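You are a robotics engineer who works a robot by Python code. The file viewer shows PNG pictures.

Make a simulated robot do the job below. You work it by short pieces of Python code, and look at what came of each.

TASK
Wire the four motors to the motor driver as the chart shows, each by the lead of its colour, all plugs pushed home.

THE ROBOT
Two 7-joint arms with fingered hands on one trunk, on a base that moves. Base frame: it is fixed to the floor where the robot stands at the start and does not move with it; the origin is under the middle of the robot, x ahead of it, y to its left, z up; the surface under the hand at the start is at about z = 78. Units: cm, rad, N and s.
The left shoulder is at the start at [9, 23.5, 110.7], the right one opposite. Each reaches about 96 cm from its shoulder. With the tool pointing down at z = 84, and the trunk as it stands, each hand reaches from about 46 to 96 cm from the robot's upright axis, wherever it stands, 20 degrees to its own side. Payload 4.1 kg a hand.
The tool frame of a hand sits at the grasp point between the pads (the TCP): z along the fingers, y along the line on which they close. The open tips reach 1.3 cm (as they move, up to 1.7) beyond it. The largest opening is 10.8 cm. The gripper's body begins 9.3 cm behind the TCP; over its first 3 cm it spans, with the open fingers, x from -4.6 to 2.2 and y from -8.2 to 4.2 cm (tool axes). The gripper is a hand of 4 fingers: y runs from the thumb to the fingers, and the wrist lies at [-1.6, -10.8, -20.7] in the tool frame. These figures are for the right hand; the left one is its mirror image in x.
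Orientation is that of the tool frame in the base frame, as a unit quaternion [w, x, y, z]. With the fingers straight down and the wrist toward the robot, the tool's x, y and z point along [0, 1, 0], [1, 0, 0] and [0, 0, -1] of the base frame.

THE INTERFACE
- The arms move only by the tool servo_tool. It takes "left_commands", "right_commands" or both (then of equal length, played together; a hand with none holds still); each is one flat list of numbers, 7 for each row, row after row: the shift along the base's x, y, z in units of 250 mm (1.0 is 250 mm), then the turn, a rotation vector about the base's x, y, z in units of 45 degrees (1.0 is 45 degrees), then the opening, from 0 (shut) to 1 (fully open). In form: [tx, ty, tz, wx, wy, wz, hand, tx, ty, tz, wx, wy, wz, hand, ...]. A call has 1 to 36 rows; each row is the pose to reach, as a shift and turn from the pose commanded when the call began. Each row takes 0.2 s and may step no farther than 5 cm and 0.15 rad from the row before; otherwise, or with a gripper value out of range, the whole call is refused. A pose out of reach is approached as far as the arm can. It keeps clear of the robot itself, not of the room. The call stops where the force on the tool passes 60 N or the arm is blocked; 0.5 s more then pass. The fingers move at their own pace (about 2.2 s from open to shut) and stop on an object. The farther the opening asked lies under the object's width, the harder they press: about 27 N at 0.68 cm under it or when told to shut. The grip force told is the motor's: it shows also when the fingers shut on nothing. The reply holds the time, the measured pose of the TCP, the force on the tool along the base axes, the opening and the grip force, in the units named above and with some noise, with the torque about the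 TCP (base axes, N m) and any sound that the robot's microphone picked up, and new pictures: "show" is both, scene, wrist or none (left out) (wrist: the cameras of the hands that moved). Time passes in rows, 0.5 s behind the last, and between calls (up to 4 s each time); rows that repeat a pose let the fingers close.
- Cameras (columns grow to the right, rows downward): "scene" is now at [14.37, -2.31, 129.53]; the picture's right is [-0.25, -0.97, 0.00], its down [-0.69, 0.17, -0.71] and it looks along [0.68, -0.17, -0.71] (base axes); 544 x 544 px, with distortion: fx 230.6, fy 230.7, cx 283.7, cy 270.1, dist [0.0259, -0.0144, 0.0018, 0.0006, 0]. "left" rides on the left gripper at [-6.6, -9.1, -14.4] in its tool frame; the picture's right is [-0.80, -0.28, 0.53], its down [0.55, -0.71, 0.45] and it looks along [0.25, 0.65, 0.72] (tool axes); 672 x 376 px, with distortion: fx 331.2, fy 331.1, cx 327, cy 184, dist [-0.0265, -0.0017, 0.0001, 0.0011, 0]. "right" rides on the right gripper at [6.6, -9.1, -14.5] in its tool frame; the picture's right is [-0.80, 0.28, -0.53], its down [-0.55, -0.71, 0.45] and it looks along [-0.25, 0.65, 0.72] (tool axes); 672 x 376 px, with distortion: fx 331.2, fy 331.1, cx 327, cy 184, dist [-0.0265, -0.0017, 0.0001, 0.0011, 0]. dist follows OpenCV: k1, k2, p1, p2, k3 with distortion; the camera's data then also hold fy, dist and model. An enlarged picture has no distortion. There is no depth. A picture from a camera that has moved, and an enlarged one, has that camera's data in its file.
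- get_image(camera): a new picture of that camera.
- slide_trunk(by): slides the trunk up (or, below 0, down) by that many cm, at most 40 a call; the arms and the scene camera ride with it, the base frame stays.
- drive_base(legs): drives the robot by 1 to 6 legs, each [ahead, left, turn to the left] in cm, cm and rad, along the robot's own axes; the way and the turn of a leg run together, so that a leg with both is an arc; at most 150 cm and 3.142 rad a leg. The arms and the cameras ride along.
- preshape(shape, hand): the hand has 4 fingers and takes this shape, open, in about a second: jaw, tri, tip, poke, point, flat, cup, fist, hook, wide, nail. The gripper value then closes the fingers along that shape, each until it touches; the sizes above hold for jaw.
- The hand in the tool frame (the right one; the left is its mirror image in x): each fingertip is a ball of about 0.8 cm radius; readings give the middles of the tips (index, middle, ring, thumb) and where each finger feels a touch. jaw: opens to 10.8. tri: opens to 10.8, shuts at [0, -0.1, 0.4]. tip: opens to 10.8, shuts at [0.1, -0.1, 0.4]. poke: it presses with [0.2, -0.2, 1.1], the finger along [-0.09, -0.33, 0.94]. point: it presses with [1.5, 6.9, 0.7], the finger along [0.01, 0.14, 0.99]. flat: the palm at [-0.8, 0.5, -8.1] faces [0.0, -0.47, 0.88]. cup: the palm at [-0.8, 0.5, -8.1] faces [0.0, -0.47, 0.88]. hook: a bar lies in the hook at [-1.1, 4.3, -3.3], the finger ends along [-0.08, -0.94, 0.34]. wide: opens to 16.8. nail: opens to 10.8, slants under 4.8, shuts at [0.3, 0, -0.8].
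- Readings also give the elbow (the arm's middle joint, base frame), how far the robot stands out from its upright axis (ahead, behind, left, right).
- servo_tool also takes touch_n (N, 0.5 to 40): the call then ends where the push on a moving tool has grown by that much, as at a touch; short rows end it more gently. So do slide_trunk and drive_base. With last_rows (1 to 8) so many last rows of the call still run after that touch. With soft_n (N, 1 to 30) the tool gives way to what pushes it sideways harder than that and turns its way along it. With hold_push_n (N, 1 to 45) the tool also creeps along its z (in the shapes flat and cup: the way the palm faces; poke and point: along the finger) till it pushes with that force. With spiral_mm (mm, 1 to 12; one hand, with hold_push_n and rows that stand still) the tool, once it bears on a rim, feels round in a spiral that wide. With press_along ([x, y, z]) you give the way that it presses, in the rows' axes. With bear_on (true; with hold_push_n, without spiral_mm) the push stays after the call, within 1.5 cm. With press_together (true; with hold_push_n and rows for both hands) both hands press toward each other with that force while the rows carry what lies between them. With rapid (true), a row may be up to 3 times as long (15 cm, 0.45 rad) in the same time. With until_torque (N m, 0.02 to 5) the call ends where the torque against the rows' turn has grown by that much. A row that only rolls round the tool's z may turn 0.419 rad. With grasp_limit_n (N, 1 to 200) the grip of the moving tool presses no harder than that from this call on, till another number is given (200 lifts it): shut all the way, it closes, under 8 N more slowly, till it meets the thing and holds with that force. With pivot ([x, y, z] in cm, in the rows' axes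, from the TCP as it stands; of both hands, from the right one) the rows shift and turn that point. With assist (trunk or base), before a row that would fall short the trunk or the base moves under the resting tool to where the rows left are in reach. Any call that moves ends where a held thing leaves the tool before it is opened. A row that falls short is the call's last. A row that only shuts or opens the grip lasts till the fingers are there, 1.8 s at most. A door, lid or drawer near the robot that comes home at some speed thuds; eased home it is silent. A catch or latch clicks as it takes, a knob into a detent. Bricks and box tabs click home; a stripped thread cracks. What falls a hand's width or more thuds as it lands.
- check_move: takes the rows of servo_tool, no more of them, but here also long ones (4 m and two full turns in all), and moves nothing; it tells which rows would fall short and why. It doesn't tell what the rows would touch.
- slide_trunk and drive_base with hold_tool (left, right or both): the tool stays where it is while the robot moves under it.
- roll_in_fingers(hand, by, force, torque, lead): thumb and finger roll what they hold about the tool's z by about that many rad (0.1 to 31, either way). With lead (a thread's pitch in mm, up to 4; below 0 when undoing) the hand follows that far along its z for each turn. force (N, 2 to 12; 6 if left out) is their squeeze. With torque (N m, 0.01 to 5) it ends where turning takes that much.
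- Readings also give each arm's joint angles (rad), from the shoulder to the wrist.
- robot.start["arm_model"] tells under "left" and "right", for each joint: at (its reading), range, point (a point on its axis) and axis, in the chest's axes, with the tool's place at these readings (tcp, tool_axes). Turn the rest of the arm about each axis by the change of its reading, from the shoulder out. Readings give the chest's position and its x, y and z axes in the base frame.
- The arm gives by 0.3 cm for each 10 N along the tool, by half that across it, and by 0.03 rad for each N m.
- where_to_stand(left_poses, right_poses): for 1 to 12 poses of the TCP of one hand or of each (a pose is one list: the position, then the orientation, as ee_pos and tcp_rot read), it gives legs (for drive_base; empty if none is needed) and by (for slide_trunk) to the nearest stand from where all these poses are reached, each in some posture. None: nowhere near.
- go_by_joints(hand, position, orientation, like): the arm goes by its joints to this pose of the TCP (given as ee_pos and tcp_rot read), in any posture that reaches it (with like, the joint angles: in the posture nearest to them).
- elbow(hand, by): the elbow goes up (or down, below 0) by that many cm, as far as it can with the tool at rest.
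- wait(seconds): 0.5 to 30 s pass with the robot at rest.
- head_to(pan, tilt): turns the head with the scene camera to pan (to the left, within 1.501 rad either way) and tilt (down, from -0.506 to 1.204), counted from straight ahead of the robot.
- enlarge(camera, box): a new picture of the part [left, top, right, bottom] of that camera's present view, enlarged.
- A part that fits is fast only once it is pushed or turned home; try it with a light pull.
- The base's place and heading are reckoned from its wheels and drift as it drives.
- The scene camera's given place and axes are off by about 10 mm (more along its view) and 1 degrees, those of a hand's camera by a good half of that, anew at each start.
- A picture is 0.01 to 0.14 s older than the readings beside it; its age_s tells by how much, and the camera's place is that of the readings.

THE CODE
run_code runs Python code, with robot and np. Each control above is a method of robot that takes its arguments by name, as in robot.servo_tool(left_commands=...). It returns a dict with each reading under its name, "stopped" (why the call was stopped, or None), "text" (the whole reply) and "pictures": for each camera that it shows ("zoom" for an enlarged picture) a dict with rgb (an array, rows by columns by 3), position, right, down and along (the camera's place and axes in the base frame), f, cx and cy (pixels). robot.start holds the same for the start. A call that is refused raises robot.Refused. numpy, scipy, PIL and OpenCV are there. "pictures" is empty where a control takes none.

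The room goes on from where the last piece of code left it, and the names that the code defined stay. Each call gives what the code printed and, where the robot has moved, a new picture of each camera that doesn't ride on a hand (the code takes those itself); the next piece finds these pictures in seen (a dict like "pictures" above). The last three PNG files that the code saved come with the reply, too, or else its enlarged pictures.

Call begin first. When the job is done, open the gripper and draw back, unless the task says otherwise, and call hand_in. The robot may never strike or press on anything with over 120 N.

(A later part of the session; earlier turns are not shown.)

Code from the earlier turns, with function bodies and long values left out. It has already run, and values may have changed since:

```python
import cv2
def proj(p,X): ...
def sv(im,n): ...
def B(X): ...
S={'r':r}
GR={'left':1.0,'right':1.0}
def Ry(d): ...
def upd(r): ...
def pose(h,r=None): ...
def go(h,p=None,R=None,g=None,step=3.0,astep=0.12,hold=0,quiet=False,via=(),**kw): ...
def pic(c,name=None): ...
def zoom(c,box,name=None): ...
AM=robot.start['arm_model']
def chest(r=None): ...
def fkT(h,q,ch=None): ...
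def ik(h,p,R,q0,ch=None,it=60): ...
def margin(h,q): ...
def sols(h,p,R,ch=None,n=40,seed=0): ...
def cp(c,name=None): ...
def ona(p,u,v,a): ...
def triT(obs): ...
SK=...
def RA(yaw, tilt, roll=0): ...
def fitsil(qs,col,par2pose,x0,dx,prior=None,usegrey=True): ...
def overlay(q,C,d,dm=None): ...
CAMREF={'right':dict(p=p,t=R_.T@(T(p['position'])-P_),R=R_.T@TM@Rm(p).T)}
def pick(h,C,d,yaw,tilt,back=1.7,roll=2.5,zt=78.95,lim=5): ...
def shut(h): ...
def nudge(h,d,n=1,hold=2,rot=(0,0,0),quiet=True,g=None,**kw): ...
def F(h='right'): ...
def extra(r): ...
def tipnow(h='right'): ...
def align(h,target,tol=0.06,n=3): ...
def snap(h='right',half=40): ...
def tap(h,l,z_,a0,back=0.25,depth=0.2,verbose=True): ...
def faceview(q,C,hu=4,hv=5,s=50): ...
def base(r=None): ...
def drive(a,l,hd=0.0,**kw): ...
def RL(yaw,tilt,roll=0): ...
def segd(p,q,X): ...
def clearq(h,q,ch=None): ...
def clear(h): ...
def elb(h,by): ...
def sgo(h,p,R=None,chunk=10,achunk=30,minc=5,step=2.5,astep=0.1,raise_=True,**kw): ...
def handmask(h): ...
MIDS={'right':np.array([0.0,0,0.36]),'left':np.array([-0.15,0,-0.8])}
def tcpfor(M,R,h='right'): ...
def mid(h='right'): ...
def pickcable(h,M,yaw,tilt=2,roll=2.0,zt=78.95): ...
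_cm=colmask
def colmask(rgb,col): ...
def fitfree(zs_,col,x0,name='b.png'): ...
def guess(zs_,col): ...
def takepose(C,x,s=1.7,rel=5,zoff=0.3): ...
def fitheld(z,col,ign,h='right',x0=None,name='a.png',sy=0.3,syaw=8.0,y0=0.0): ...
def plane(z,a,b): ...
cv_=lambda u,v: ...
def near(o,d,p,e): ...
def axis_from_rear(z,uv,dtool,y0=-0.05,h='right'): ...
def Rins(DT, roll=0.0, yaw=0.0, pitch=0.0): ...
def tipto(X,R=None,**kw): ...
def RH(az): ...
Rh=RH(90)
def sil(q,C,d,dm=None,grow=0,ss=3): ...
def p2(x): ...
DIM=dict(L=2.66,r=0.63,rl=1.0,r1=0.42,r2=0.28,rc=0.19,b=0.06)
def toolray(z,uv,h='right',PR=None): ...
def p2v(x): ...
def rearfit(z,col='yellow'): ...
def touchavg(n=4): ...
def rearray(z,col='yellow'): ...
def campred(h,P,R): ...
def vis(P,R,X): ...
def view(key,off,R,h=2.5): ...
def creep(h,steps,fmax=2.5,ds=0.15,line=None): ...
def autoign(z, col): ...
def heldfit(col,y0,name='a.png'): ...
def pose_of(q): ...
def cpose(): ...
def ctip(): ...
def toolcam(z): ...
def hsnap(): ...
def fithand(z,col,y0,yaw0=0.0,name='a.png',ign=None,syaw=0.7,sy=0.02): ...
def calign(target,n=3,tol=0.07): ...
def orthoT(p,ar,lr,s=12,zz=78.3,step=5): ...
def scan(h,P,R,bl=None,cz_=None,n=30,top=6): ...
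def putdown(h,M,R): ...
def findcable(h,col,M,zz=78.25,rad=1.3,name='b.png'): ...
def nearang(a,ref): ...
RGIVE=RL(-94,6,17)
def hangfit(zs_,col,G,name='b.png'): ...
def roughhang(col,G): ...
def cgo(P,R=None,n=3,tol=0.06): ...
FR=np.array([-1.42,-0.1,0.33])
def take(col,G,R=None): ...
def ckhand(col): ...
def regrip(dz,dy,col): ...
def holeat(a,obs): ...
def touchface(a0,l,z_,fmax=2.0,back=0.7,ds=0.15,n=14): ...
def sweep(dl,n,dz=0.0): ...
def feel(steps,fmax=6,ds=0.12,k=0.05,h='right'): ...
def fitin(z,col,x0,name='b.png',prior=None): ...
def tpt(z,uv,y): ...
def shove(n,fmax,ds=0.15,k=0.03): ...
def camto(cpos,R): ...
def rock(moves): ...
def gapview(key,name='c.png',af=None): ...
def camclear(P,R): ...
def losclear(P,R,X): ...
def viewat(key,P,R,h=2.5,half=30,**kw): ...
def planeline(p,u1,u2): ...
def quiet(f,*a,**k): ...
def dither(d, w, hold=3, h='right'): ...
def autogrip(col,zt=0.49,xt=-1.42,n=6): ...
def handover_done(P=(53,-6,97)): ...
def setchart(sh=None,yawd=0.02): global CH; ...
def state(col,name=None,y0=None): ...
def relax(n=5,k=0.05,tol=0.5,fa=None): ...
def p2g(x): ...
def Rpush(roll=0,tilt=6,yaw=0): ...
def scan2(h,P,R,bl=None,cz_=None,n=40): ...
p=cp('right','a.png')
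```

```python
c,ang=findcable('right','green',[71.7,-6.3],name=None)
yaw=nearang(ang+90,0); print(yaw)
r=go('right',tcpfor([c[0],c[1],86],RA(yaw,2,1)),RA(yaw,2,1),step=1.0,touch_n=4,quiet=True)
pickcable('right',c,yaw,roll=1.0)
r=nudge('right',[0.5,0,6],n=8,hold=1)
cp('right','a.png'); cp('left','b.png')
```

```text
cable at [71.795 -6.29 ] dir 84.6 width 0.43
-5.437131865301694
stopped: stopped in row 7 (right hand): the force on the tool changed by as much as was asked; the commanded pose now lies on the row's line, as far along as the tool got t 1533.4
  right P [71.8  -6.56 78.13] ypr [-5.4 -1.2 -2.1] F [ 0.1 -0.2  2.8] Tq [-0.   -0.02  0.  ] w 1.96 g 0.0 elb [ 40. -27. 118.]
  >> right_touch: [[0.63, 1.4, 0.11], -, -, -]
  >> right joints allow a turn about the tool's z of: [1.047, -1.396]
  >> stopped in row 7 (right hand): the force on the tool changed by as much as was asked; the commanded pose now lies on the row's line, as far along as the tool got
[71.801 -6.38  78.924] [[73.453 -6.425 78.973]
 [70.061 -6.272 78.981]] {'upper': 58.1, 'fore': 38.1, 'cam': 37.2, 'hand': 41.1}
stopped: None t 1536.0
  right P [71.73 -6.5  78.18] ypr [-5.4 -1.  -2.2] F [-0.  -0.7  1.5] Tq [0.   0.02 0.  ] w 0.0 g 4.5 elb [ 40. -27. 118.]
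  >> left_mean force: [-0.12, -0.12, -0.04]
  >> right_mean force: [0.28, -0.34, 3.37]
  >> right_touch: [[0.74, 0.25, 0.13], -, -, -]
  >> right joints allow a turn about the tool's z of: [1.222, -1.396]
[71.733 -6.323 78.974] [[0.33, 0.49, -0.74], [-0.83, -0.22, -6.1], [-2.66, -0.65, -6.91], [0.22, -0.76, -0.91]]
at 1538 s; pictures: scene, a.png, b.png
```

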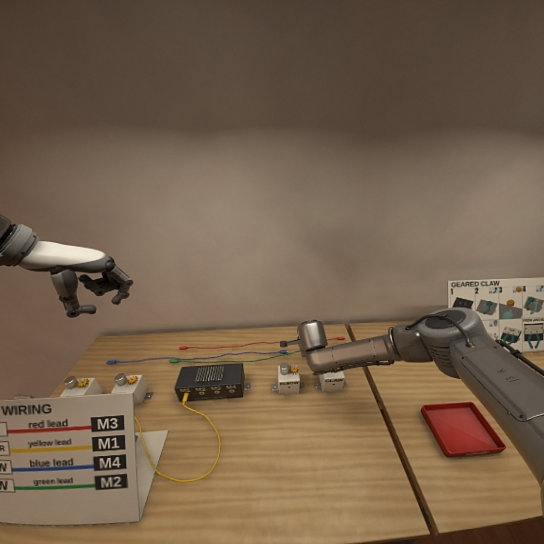

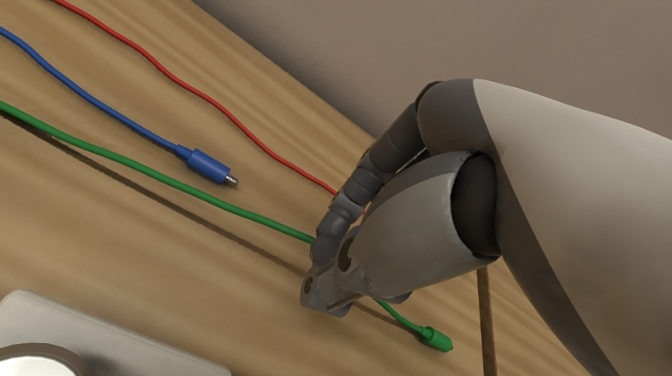

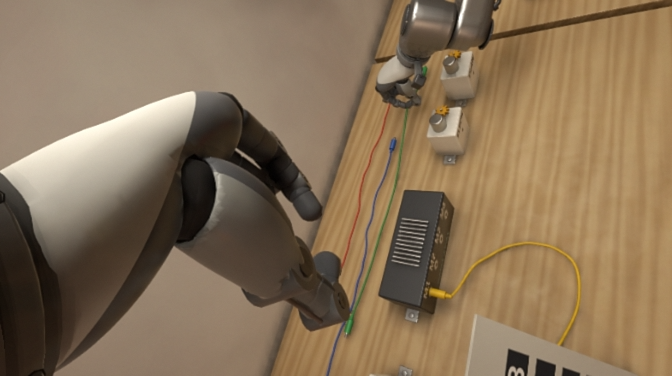

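```python
R=RA(0,2,1)
r=sgo('right',[72.5,-3,100],R,step=1.5,chunk=20,touch_n=4)
r=sgo('right',[72,2,120],R,step=1.5,chunk=25)
i1=cp('left')['rgb']
r=sgo('right',[70,2,138],R,step=1.2,chunk=25)
upd(robot.wait(seconds=1.5))
i2=cp('left')['rgb']; sv(np.vstack([i1,i2]),'a.png')
```

```text
right [ 72.41  -2.97 100.03] [-0.1 -1.3 -2. ] elb [ 43. -31. 132.] q [ 1.38  0.74 -1.71  1.66  0.7  -1.02  1.62] {'upper': 64.1, 'fore': 38.5, 'cam': 35.0, 'hand': 41.4} []
right [ 72.13   2.08 119.88] [ 0.1 -1.  -1.9] elb [ 43. -28. 145.] q [ 1.71  0.77 -1.59  1.74  1.09 -1.2   1.48] {'upper': 65.9, 'fore': 45.1, 'cam': 41.5, 'hand': 44.7} []
right [ 69.98   1.9  138.25] [ 0.1 -1.  -1.9] elb [ 39. -28. 154.] q [ 1.95  0.83 -1.44  1.66  1.4  -1.38  1.28] {'upper': 67.5, 'fore': 58.4, 'cam': 55.2, 'hand': 54.7} []
at 1554 s; pictures: scene, a.png
```

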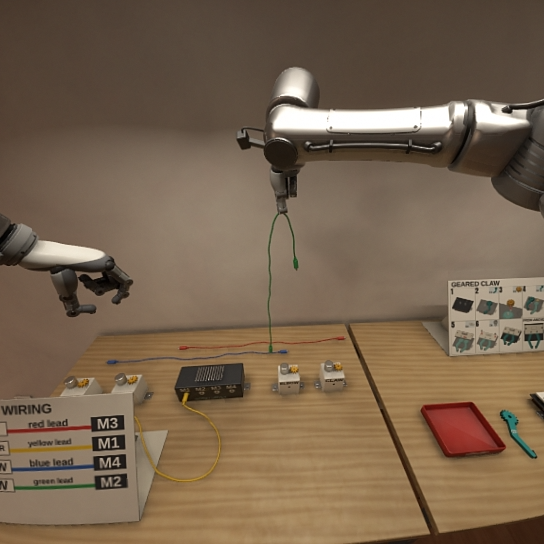

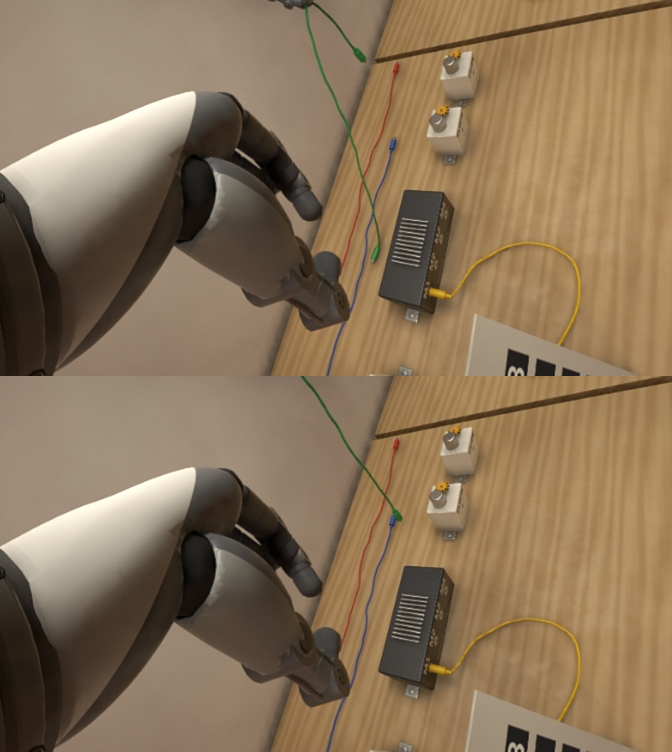

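```python
r=sgo('right',[70,4.5,140],R,step=1.0)
r=sgo('right',[53,5,140],RA(10,2,1),step=1.0,chunk=20)
upd(robot.wait(seconds=1.5))
r=sgo('right',[53,8,128],RA(15,2,1),step=1.0,chunk=20)
i1=pic('scene')['rgb']
r=sgo('right',[45,6,118],RA(30,2,1),step=1.2,chunk=20)
r=sgo('right',[41,-2,106],RA(45,2,1),step=1.2,chunk=20)
i2=cp('left','a.png')['rgb']; sv(i1,'b.png')
```

```text
right [ 69.94   4.45 139.85] [ 0.1 -0.8 -1.9] elb [ 40. -25. 155.] q [ 1.99  0.77 -1.44  1.59  1.43 -1.4   1.27] {'upper': 67.0, 'fore': 58.5, 'cam': 55.5, 'hand': 54.4} []
right [ 53.11   4.85 139.97] [ 9.8 -0.8 -2.3] elb [ 35. -31. 157.] q [ 2.06  0.97 -1.33  2.15  1.53 -1.45  1.49] {'upper': 69.5, 'fore': 58.8, 'cam': 55.5, 'hand': 50.5} []
right [ 52.99   7.98 127.87] [14.9 -1.1 -1.9] elb [ 40. -31. 152.] q [ 1.88  0.88 -1.44  2.28  1.22 -1.35  1.64] {'upper': 67.7, 'fore': 47.7, 'cam': 44.2, 'hand': 39.3} []
right [ 44.93   6.27 118.2 ] [30.3 -1.2 -1.8] elb [ 34. -24. 163.] q [ 2.33  0.79 -2.33  2.52  0.55 -0.71  2.17] {'upper': 69.3, 'fore': 44.7, 'cam': 42.2, 'hand': 34.2} []
right [ 40.84  -1.88 106.01] [44.8 -1.1 -1.9] elb [ 39. -33. 151.] q [ 1.95  0.92 -2.56  2.52 -0.17 -0.75  2.13] {'upper': 68.7, 'fore': 47.2, 'cam': 46.6, 'hand': 37.3} []
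at 1572 s; pictures: scene, a.png, b.png
```

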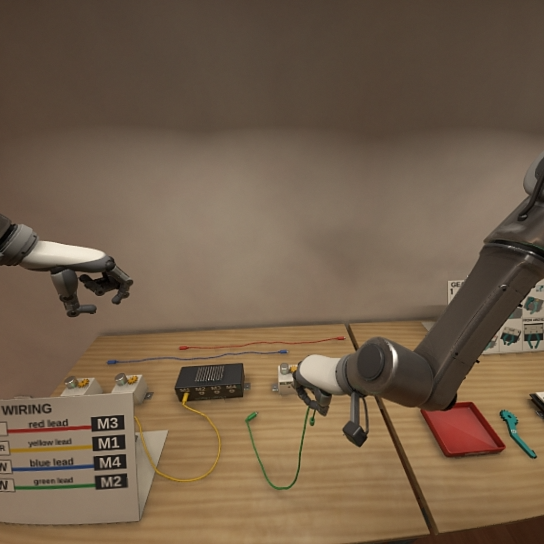

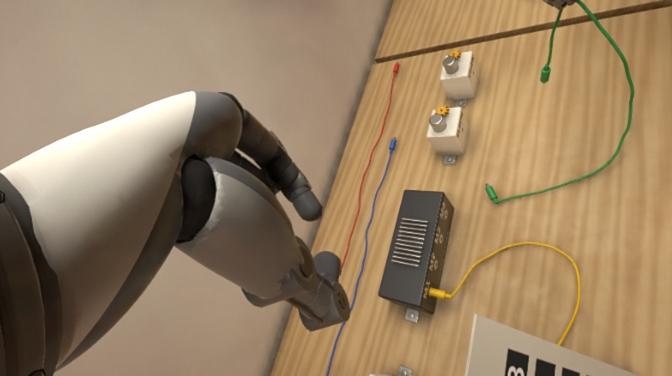

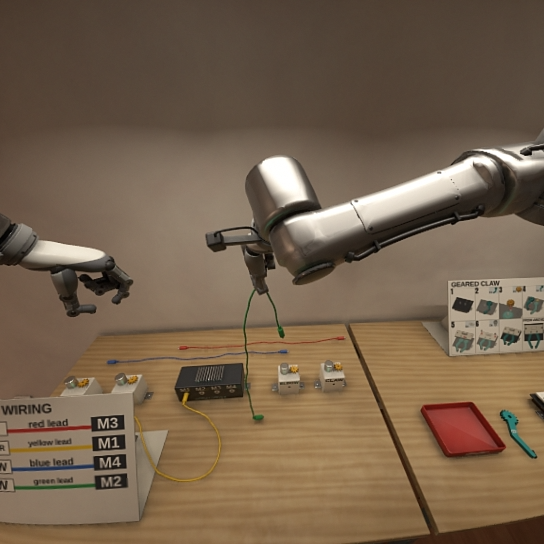

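```python
R=RA(62,2,1)
r=sgo('right',[47,-4,96],R,step=1.2,chunk=20)
r=sgo('right',[42,-3.5,86],R,step=1.0,chunk=20)
putdown('right',[38.5,-3],R)
r=sgo('right',[46,-20,100],RA(80,0,0),chunk=20)
r=sgo('right',[46,-38,106],RA(90,0,0),chunk=20)
r=upd(robot.preshape(shape='tri',hand='right')); GR['right']=1.0; MIDS['right']=np.array([0,0,0.3])
r=go('right',g=0.25,hold=1,quiet=True,grasp_limit_n=6)
r=sgo('left',[53,-2,100],RL(-100,0),chunk=20,step=3.5)
p=cp('left','a.png'); sv(orthoT(p,[30,60],[-24,6],s=22,step=2),'b.png')
```

```text
right [47.24 -4.08 96.03] [62.2 -1.2 -1.9] elb [ 38. -38. 140.] q [ 1.57  1.   -2.32  2.11 -0.32 -0.32  1.8 ] {'upper': 68.4, 'fore': 46.1, 'cam': 46.9, 'hand': 37.6} []
right [42.14 -3.56 85.87] [62.1 -0.7 -2.1] elb [ 39. -38. 130.] q [ 1.29  0.9  -2.28  2.04 -0.43 -0.48  1.77] {'upper': 66.6, 'fore': 44.5, 'cam': 45.9, 'hand': 36.8} []
stopped: stopped in row 7 (right hand): the force on the tool changed by as much as was asked; the commanded pose now lies on the row's line, as far along as the tool got t 1582.7
  right P [38.72 -3.11 78.19] ypr [61.7 -0.8 -1.9] F [-1.3 -0.6  0. ] Tq [ 0.    0.01 -0.01] w 0.0 g 4.6 elb [ 37. -38. 122.]
  >> right_touch: [[0.67, 0.21, 0.12], -, -, -]
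  >> right joints allow a turn about the tool's z of: [2.269, -5.236]
  >> stopped in row 7 (right hand): the force on the tool changed by as much as was asked; the commanded pose now lies on the row's line, as far along as the tool got
right [ 45.74 -20.07  99.65] [79.9  0.3  0.3] elb [ 26. -49. 141.] q [ 1.44  1.43 -2.13  1.94 -0.56  0.4   1.56] {'upper': 72.5, 'fore': 62.5, 'cam': 65.3, 'hand': 53.1} []
right [ 46.44 -38.11 106.03] [90.2 -0.4 -0.3] elb [ 18. -52. 143.] q [ 1.39  1.66 -2.02  1.6  -0.48  1.02  1.15] {'upper': 74.5, 'fore': 81.5, 'cam': 85.2, 'hand': 71.4} []
left [ 53.04  -1.83 100.13] [-100.1    0.     0.1] elb [ 45.  37. 135.] q [ 1.54  0.53 -1.87  1.43 -0.72  0.55  2.  ] {'upper': 23.2, 'fore': 20.1, 'cam': 28.3, 'hand': 29.5} []
at 1599 s; pictures: scene, a.png, b.png
```

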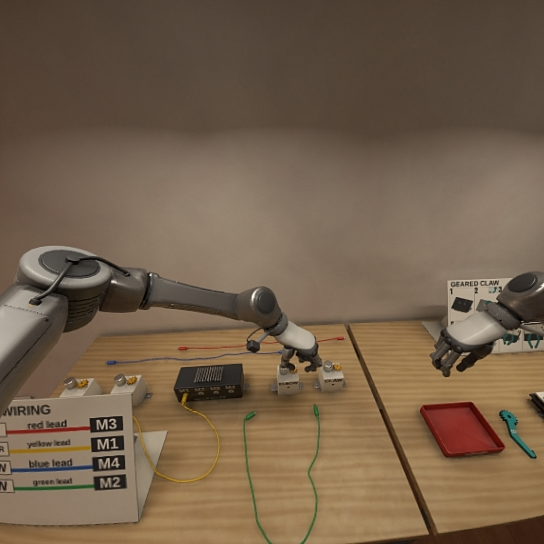

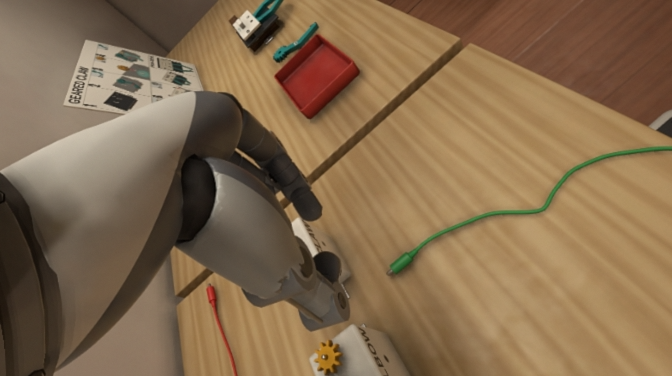

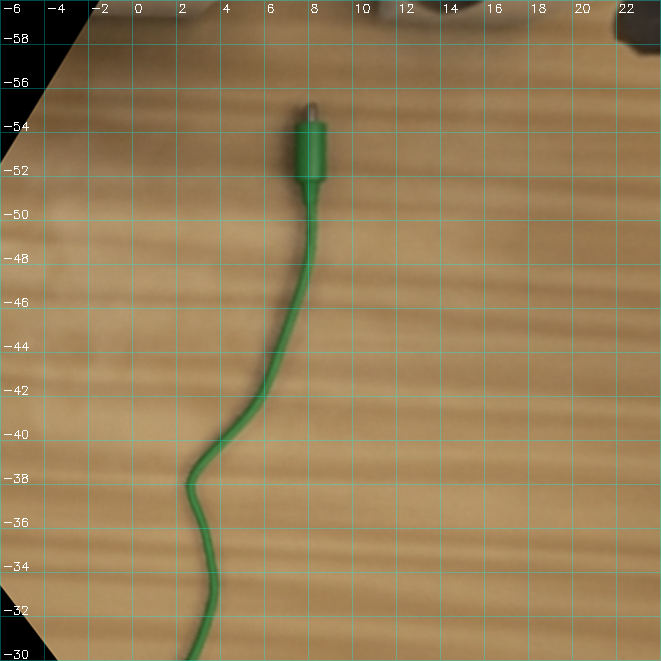

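```python
def leftpick(col,M,head):
    c,ang=findcable('left',col,M,name=None); yaw=nearang(ang,head)-90
    r=sgo('left',[c[0],c[1],86],RL(yaw,2,2),chunk=15,touch_n=5)
    if r['stopped'] or r.get('halt'): raise RuntimeError('stopped')
    c,ang=findcable('left',col,c,name='b.png'); yaw=nearang(ang,head)-90; print('yaw',yaw)
    quiet(pickcable,'left',c,yaw); print(mid('left'),clear('left'))
    r=nudge('left',[0,0,5],n=6,hold=1); cp('left','a.png')
def give(col):
    r=nudge('left',[0,0,5],n=4,hold=0)
    r=sgo('left',[42,0,98.4],RGIVE,step=1.5)
    r=go('right',g=0.25,hold=1,quiet=True)
    r=sgo('right',[46,-16,95],Rh,achunk=30)
    r=sgo('right',[45,-7,92],Rh)
    G=roughhang(col,[46.3,-0.3,94.3]); cp('right','a.png'); return G
leftpick('green',[46.3,-7.4],-17)
```

```text
cable at [46.292 -7.425] dir 161.4 width 0.43
left [46.29 -7.52 86.1 ] [-108.8   -2.2    1.9] elb [ 44.  31. 124.] q [ 1.3   0.3  -1.89  1.28 -0.78  0.44  1.8 ] {'upper': 12.7, 'fore': 12.0, 'cam': 30.6, 'hand': 29.8} []
cable at [46.294 -7.435] dir 160.8 width 0.44
yaw -109.17314550750075
[46.202 -7.466 79.043] {'upper': 8.6, 'fore': 8.4, 'cam': 30.5, 'hand': 30.2}
at 1617 s; pictures: scene, b.png, a.png
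```

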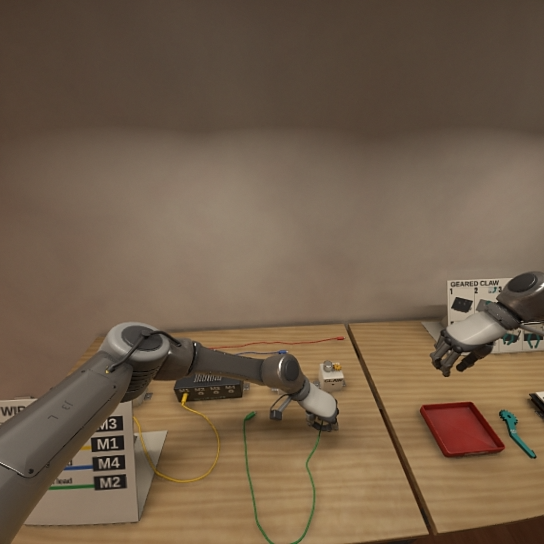

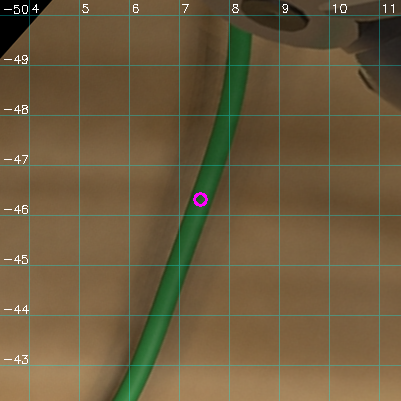

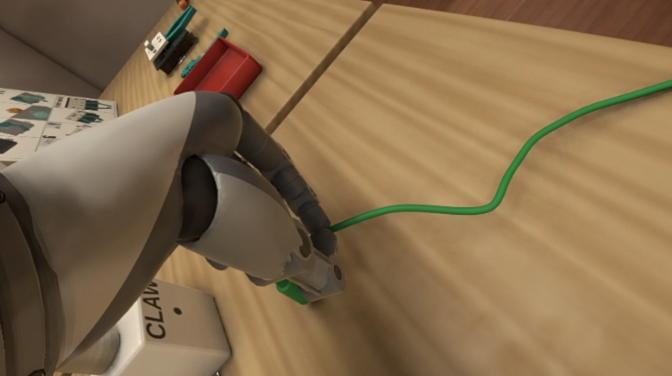

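```python
G=give('green')
```

```text
left [41.95  0.1  98.44] [-95.8 -17.2   6.2] elb [ 42.  46. 130.] q [ 1.34  0.74 -1.89  1.9  -0.85  0.02  1.94] {'upper': 19.0, 'fore': 12.2, 'cam': 24.8, 'hand': 19.5} []
right [ 46.02 -16.07  94.87] [ 0.   0.5 89.8] elb [ 22. -50. 123.] q [ 0.66  1.22 -1.79  1.85  1.14  0.95  1.31] {'upper': 71.5, 'fore': 66.9, 'cam': 67.7, 'hand': 57.1} []
right [44.81 -6.83 92.08] [ 0.2  0.1 90. ] elb [ 24. -47. 117.] q [ 0.62  1.05 -1.72  1.9   1.3   0.84  1.08] {'upper': 70.0, 'fore': 57.6, 'cam': 58.5, 'hand': 47.8} []
hang [46.625  0.183 94.606] 2.2
at 1633 s; pictures: scene, b.png, a.png
```

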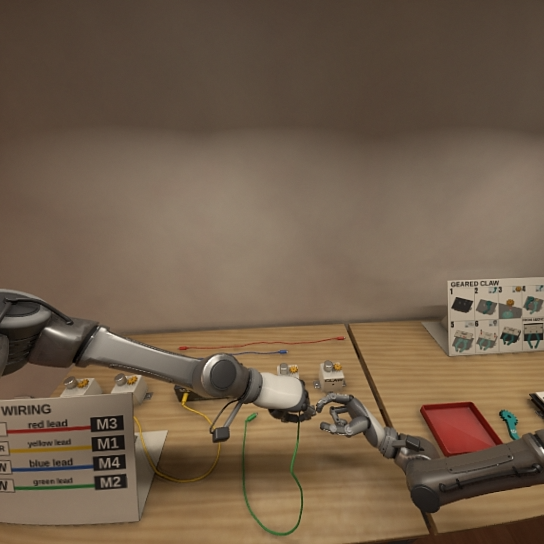

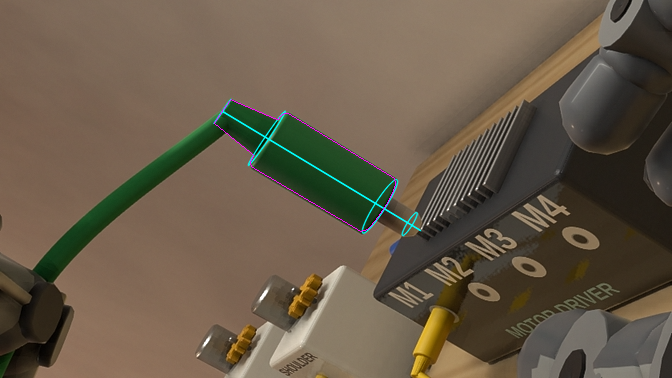

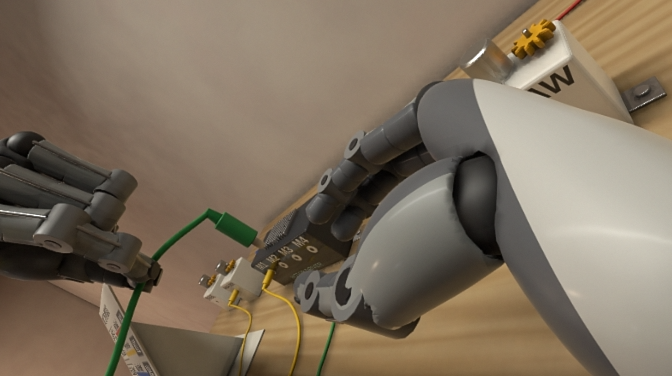

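```python
Rh3=Rh@Ry(-3)
print('plug dir in tool',Rh3.T@np.array([0,0,-1.]))
def ckhand(col):
    z=hsnap(); d=pose('right')[1].T@np.array([0,0,-1.])
    def p2(x): return np.array(x[:3]),d,DIM
    m,_=colmask(z['rgb'],col); gr=np.zeros_like(m); gr[:,385:]=1
    old=globals()['colmask']; globals()['colmask']=lambda rgb,c:(m,gr)
    try: x,e=fitsil([z],col,p2,list(FR),[.03,.03,.03])
    finally: globals()['colmask']=old
    o=CAMREF['right']['t']; xr=x-DIM['L']*d; X=o+(xr-o)*(FR[1]-o[1])/(xr[1]-o[1])+DIM['L']*d
    X[2]-=1.4*d[2]   # z at the middle of the body
    print('front in tool: by size',x,'on y plane',X,round(e,1)); return x,X,overlay(z,*p2(x))
```

```text
plug dir in tool [-0.999  0.     0.052]
at 1633 s; pictures: none, as the robot has not moved
```

```python
FR=np.array([-1.45,-0.1,0.5])
G,Pg=take('green',G,R=Rh3)
A=autogrip('green',zt=0.5,xt=-1.48)
```

```text
hang [46.139 -0.814 94.924] 21.5
hang [46.541 -0.224 94.636] 5.5
hang [46.409 -0.089 94.671] 6.0
at [46.195 -1.285 96.473] want [46.239 -1.237 96.398]
size [-1.9   0.5   1.66] plane [-1.53 -0.09  0.62]
size [-1.76  0.4   1.56] plane [-1.46 -0.09  0.67]
size [-1.68  0.11  0.81] plane [-1.55 -0.09  0.4 ]
size [-1.63  0.19  1.05] plane [-1.46 -0.09  0.52]
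touch idx/mid/thumb [[nan, nan, nan], [nan, nan, nan], [nan, nan, nan]] w 0.01 g 6.4
at 1655 s; pictures: scene, a.png
```

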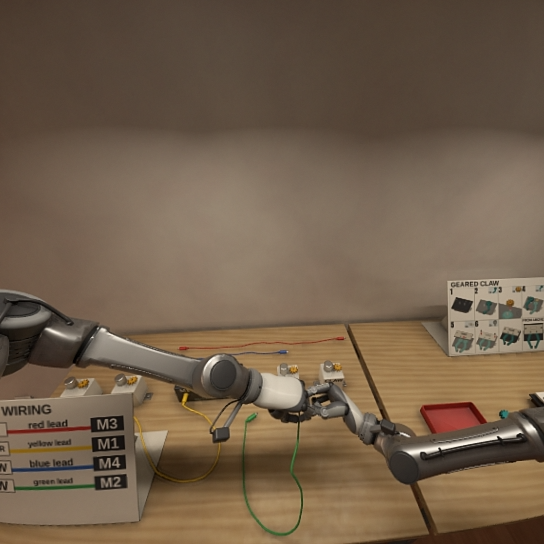

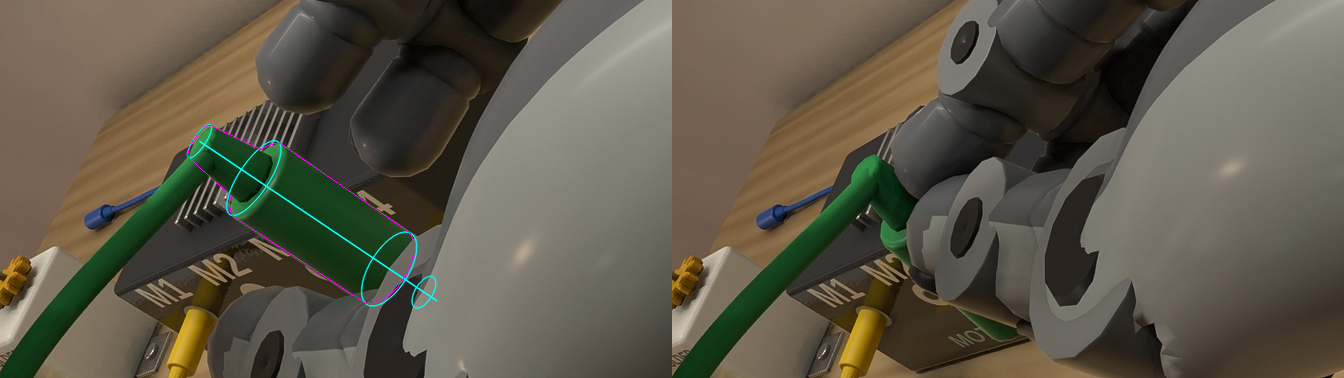

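```python
go('right',g=0.25,hold=4,quiet=True); upd(robot.wait(seconds=1.5))
x,X_,im=ckhand('green'); sv(im,'a.png')
def scz(X,half=45,name=None):
    p=pic('scene'); u,v=proj(p,B(X))[0]
    return zoom('scene',[u-half,v-half,u+half,v+half],name)
P,R=cpose(); z=scz(P,22,'b.png')
```

```text
front in tool: by size [-1.973  0.079  1.058] on y plane [-1.862 -0.089  0.699] 14.2
at 1659 s; pictures: scene, a.png, b.png
```

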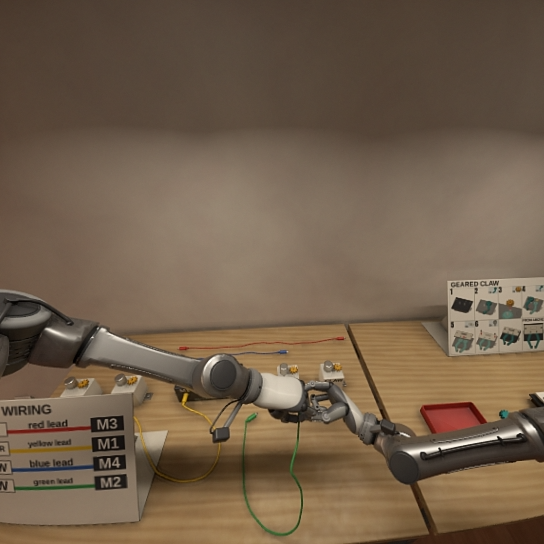

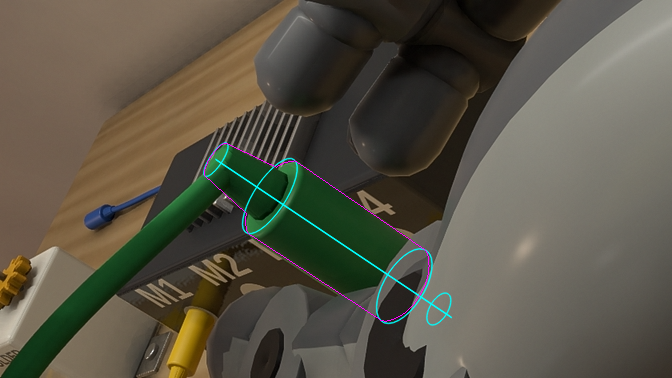

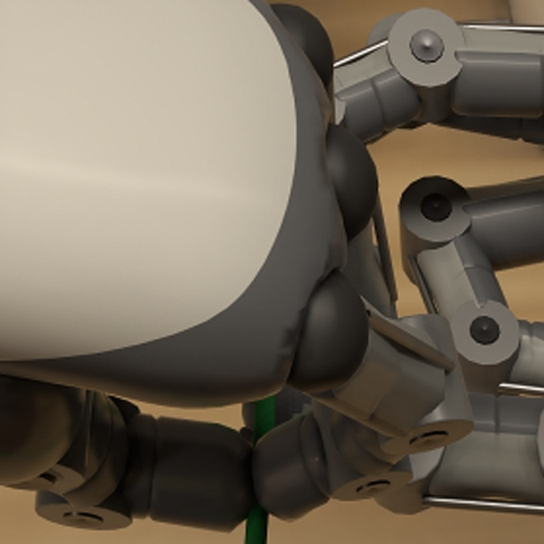

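```python
A=autogrip('green',zt=0.25,xt=-1.48); A=touchavg(4)
```

```text
size [-2.01  0.14  1.16] plane [-1.86 -0.09  0.7 ]
size [-1.62  0.    0.66] plane [-1.57 -0.09  0.43]
size [-1.49  0.07  0.58] plane [-1.39 -0.09  0.23]
touch idx/mid/thumb [[0.93, 0.61, 0.42], [-1.01, 0.59, 0.42], [0.02, -0.75, 0.43]] w 0.83 g 6.2
touch idx/mid/thumb [[0.91, 0.61, 0.41], [-0.9, 0.5, 0.38], [0.02, -0.75, 0.41]] w 0.8 g 6.1
at 1671 s; pictures: scene, a.png
```

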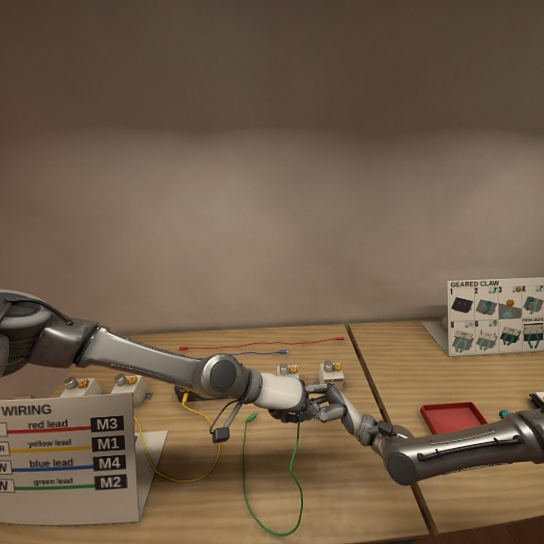

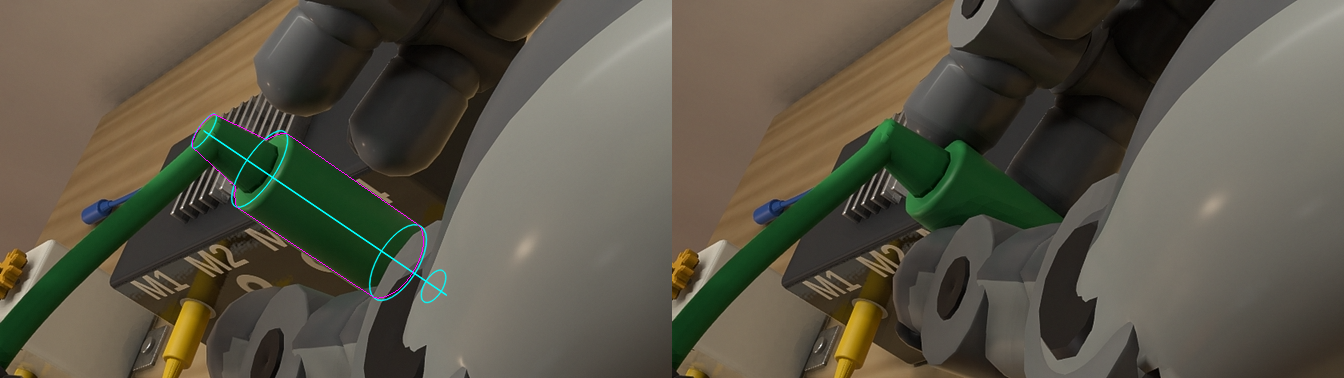

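```python
A=autogrip('green',zt=0.13,xt=-1.45); A=touchavg(4)
```

```text
size [-1.48  0.07  0.55] plane [-1.38 -0.09  0.22]
size [-1.64  0.05  0.53] plane [-1.55 -0.09  0.24]
size [-1.52  0.07  0.58] plane [-1.43 -0.09  0.24]
size [-1.57 -0.08  0.2 ] plane [-1.56 -0.09  0.1 ]
size [-1.4  -0.02  0.19] plane [-1.36 -0.09 -0.  ]
size [-1.49  0.03  0.44] plane [-1.42 -0.09  0.17]
touch idx/mid/thumb [[0.85, 0.62, 0.41], [-1.01, 0.72, 0.37], [0.01, -0.63, 0.31]] w 0.61 g 6.2
touch idx/mid/thumb [[0.9, 0.61, 0.38], [-1.03, 0.68, 0.33], [-0.01, -0.62, 0.33]] w 0.64 g 6.2
at 1692 s; pictures: scene, a.png
```

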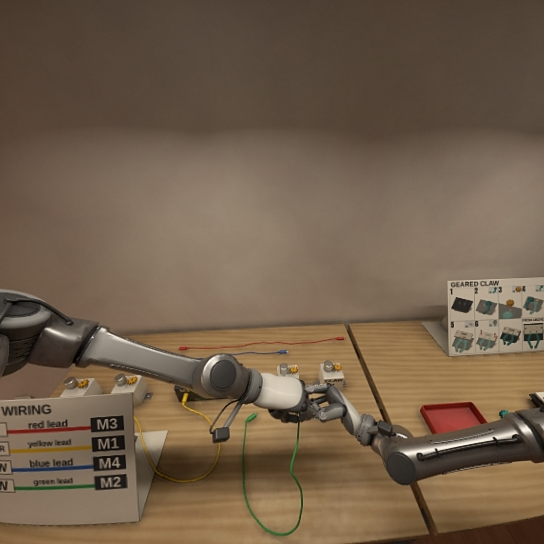

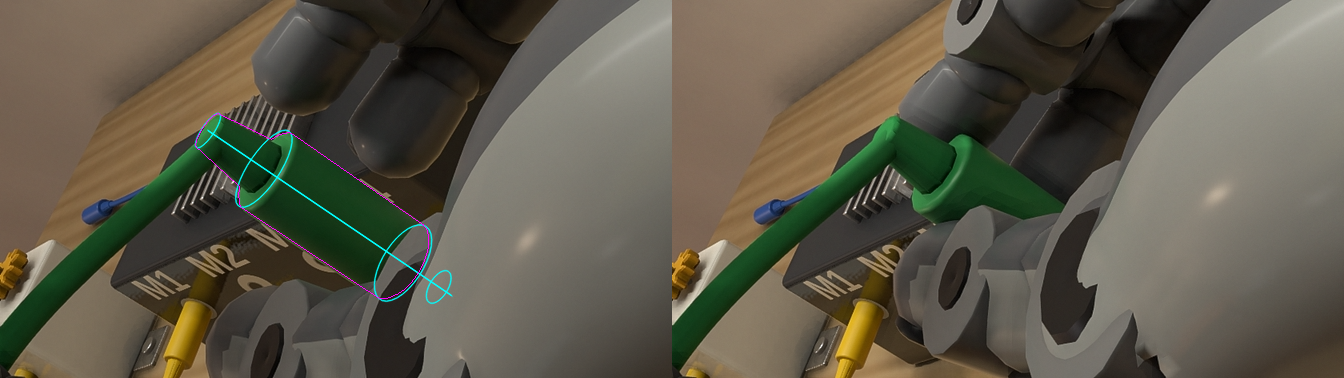

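```python
go('right',g=0.0,hold=4,grasp_limit_n=10,quiet=True); A=touchavg(4)
go('right',g=0.0,hold=3,grasp_limit_n=6,quiet=True); A=touchavg(2)
if not np.isnan(A).any():
    handover_done(P=(50,-12,92))
    A=touchavg(4); Y0=(A[0,1]+A[1,1])/4+A[2,1]/2; TIP,DT=fithand(hsnap(),'green',Y0)
```

```text
touch idx/mid/thumb [[0.9, 0.6, 0.4], [-0.9, 0.71, 0.4], [0.04, -0.6, 0.28]] w 0.62 g 10.2
touch idx/mid/thumb [[0.88, 0.6, 0.4], [-1.0, 0.67, 0.41], [0.03, -0.68, 0.26]] w 0.68 g 6.2
left [ 52.13  42.06 126.39] [-49.9   0.1   0. ] elb [ 16.  65. 150.] q [ 2.01  1.71 -2.08  1.81 -0.82  0.84  2.41] {'upper': 46.0, 'fore': 35.1, 'cam': 36.3, 'hand': 25.7} []
right [ 49.99 -11.92  92.22] [89.8 -0.1 -0.3] elb [ 37. -40. 139.] q [ 1.51  1.03 -2.36  1.85  0.18  0.26  0.86] {'upper': 68.5, 'fore': 53.2, 'cam': 57.2, 'hand': 45.0} []
touch idx/mid/thumb [[1.03, 0.58, 0.38], [-0.92, 0.66, 0.41], [0.01, -0.6, 0.32]] w 0.63 g 6.1
fit [ 1.379  0.008  0.175  0.018 -2.261] err 16.1 tip [-2.277  0.009  0.085]
at 1712 s; pictures: scene, a.png
```

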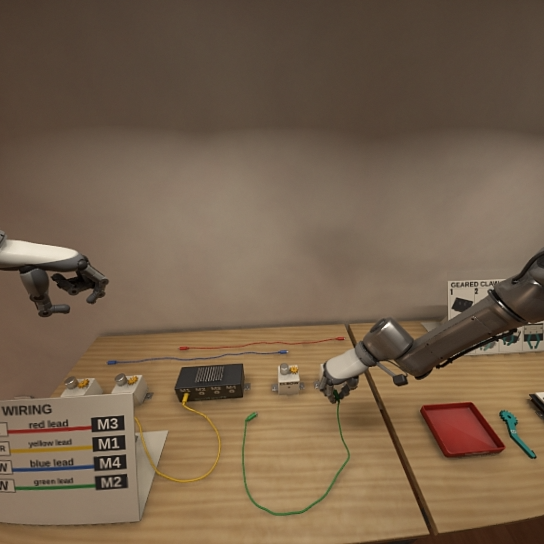

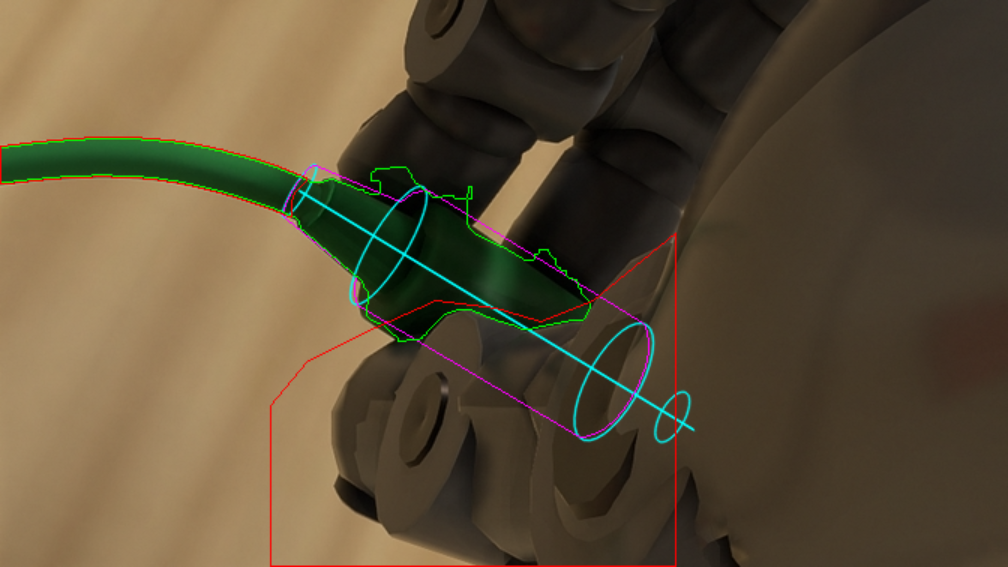

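```python
z=hsnap(); a=cv2.GaussianBlur(z['rgb'],(0,0),1.0).astype(np.float32)
br=np.clip(255*(z['rgb']/255.*3)**0.7,0,255).astype(np.uint8)
d=a[...,1]-0.5*(a[...,0]+a[...,2]); rat=(a[...,1]+2)/(a[...,0]+2)
sv(np.vstack([br,np.dstack([np.clip(d*10,0,255)]*3).astype(np.uint8),np.dstack([np.clip((rat-0.8)*150,0,255)]*3).astype(np.uint8)]),'a.png')
for u,v in [(262,120),(290,130),(290,150),(270,170),(300,180),(360,175),(350,195),(250,205),(230,150),(300,100)]: print((u,v),a[v,u].round(1))
```

```text
(262, 120) [ 8. 12.  5.]
(290, 130) [6. 6. 4.]
(290, 150) [11. 25.  7.]
(270, 170) [ 4. 17.  4.]
(300, 180) [ 8. 25.  7.]
(360, 175) [1. 2. 1.]
(350, 195) [18. 33. 15.]
(250, 205) [31. 39. 16.]
(230, 150) [ 9. 31.  9.]
(300, 100) [21. 18. 14.]
at 1712 s; pictures: a.png
```

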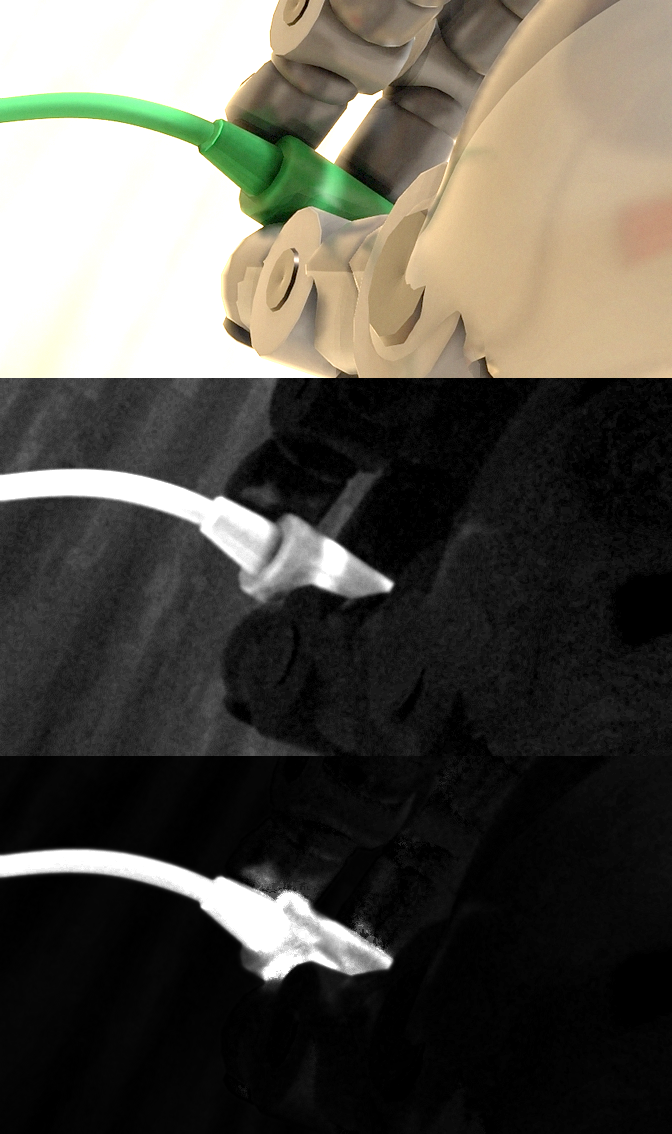

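```python
_cm0=_cm
def _cm(rgb,col):
    m,grey=_cm0(rgb,col)
    if col=='yellow': return m,grey
    a=cv2.GaussianBlur(rgb,(0,0),0.8).astype(np.float32)+1; R_,G_,B_=a[...,0],a[...,1],a[...,2]
    if col=='green': e=G_-0.8*R_; core=(G_/R_>1.3)&(G_-0.5*(R_+B_)>7)&(G_/B_>1.2)
    if col=='red': e=R_-1.3*G_; core=(G_/R_<0.48)&(R_-G_>16)
    if col=='blue': e=B_-0.7*G_; core=(B_/R_>1.45)&(B_-0.5*(R_+G_)>7)
    core=cv2.morphologyEx(core.astype(np.uint8),cv2.MORPH_OPEN,np.ones((3,3),np.uint8))
    k=lambda n: cv2.getStructuringElement(cv2.MORPH_ELLIPSE,(n,n))
    lev=cv2.dilate(np.where(core>0,e,0).astype(np.float32),k(9))
    m=(cv2.dilate(core,k(5))>0)&(e>0.45*lev)
    m=cv2.morphologyEx(m.astype(np.uint8),cv2.MORPH_CLOSE,np.ones((5,5),np.uint8))
    m=cv2.morphologyEx(m,cv2.MORPH_OPEN,np.ones((3,3),np.uint8))
    return m,(grey&(1-m)).astype(np.uint8)
TIP,DT=fithand(hsnap(),'green',Y0)
Ri=Rins(DT,roll=17,yaw=-1.0)
key='CLAW'; SK[key]=np.array([60.0,-13.6,82.3])
obs=[];ims=[]
for off,Rv in (([-2,-9,9],RA(80,20,0)),([-5,0.3,4],Ri),([-5.5,1.2,0.3],Ri)):
    o,im=view(key,np.array(off),Rv); obs.append(o); ims.append(im)
sv(np.hstack(ims),'b.png'); print(triT(obs)); sv(obs[-1][0]['rgb'],'c.png')
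```

```text
fit [1.629 0.013 0.362 0.067 1.802] err 4.4 tip [-2.528  0.016  0.442]
right [ 55.52 -22.48  90.82] [ 80.4   0.3 -20.1] elb [ 28. -49. 133.] q [ 1.1   1.29 -1.92  1.83  0.07  0.04  0.6 ] {'upper': 71.2, 'fore': 62.2, 'cam': 65.3, 'hand': 55.5} []
  hole [ 60.    -14.045  81.306]
right [ 52.42 -13.19  86.53] [ 88.4 -16.8  -1.6] elb [ 34. -44. 128.] q [ 1.1   1.05 -2.02  1.56  0.23  0.55  0.64] {'upper': 68.7, 'fore': 59.6, 'cam': 62.0, 'hand': 49.2} []
  hole [ 60.    -13.989  81.444]
right [ 51.96 -12.54  82.88] [ 89.  -16.8  -1.7] elb [ 34. -42. 125.] q [ 1.03  0.98 -2.    1.48  0.24  0.56  0.6 ] {'upper': 68.1, 'fore': 59.0, 'cam': 61.4, 'hand': 48.8} []
  hole [ 60.    -13.919  81.403]
(array([ 59.899, -14.065,  81.485]), array([0.09, 0.05, 0.06]))
at 1717 s; pictures: scene, a.png, b.png, c.png
```

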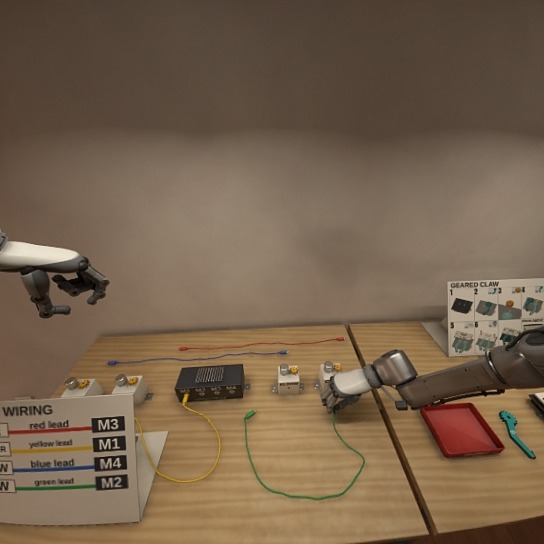

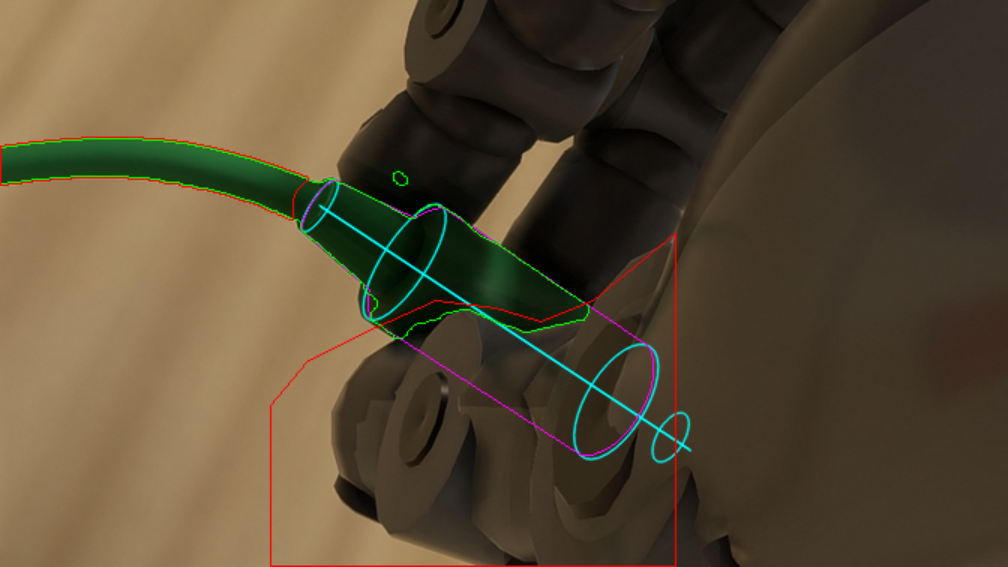

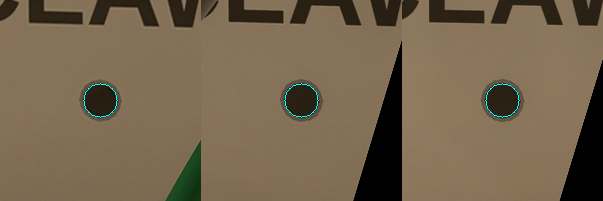

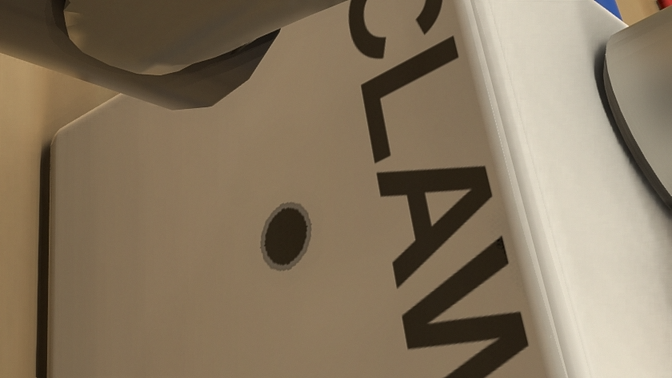

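```python
for a_ in (59.0,59.3,59.6): print(a_,[ona(*o,a_).round(2) for o in obs])
H=holeat(59.1,obs)
ac=touchface(59.0,H[1]-0.9,82.4,back=0.6); print('face',ac)
H=holeat(ac,obs); print('hole',H,[ona(*o,ac).round(2) for o in obs])
r=nudge('right',[-0.6,0,0],hold=2); print(clear('right'),r['right_touch'])
```

```text
59.0 [array([ 59.  , -14.96,  82.52]), array([ 59.  , -14.77,  82.5 ]), array([ 59.  , -14.63,  82.18])]
59.3 [array([ 59.3 , -14.68,  82.15]), array([ 59.3 , -14.54,  82.19]), array([ 59.3 , -14.42,  81.95])]
59.6 [array([ 59.6 , -14.41,  81.79]), array([ 59.6 , -14.3 ,  81.87]), array([ 59.6 , -14.2 ,  81.72])]
tip [ 58.41  -15.531  82.428]
[ 58.38 -15.61  82.36] [0.4 0.2 0. ] 0.63 []
[ 58.51 -15.51  82.56] [-0.1  0.1  0.1] 0.63 []
[ 58.67 -15.42  82.4 ] [ 0.1 -0.2  0.3] 0.63 []
[ 58.99 -15.51  82.4 ] [-0.1 -0.2  0. ] 0.63 []
[ 59.   -15.41  82.48] [ 0.1  0.2 -0.4] 0.63 []
[ 59.2  -15.37  82.38] [-1.6  0.2  0.1] 0.63 []
[ 59.2  -15.44  82.41] [-5.2 -0.  -0. ] 0.63 []
face 58.892819925893356
hole [ 58.893 -14.874  82.51 ] [array([ 58.89, -15.05,  82.65]), array([ 58.89, -14.86,  82.62]), array([ 58.89, -14.71,  82.27])]
{'upper': 67.5, 'fore': 62.6, 'cam': 64.7, 'hand': 52.7} [[0.96, 0.53, 0.37], [-0.9, 0.69, 0.35], None, [0.03, -0.56, 0.36]]
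at 1727 s; pictures: scene
```

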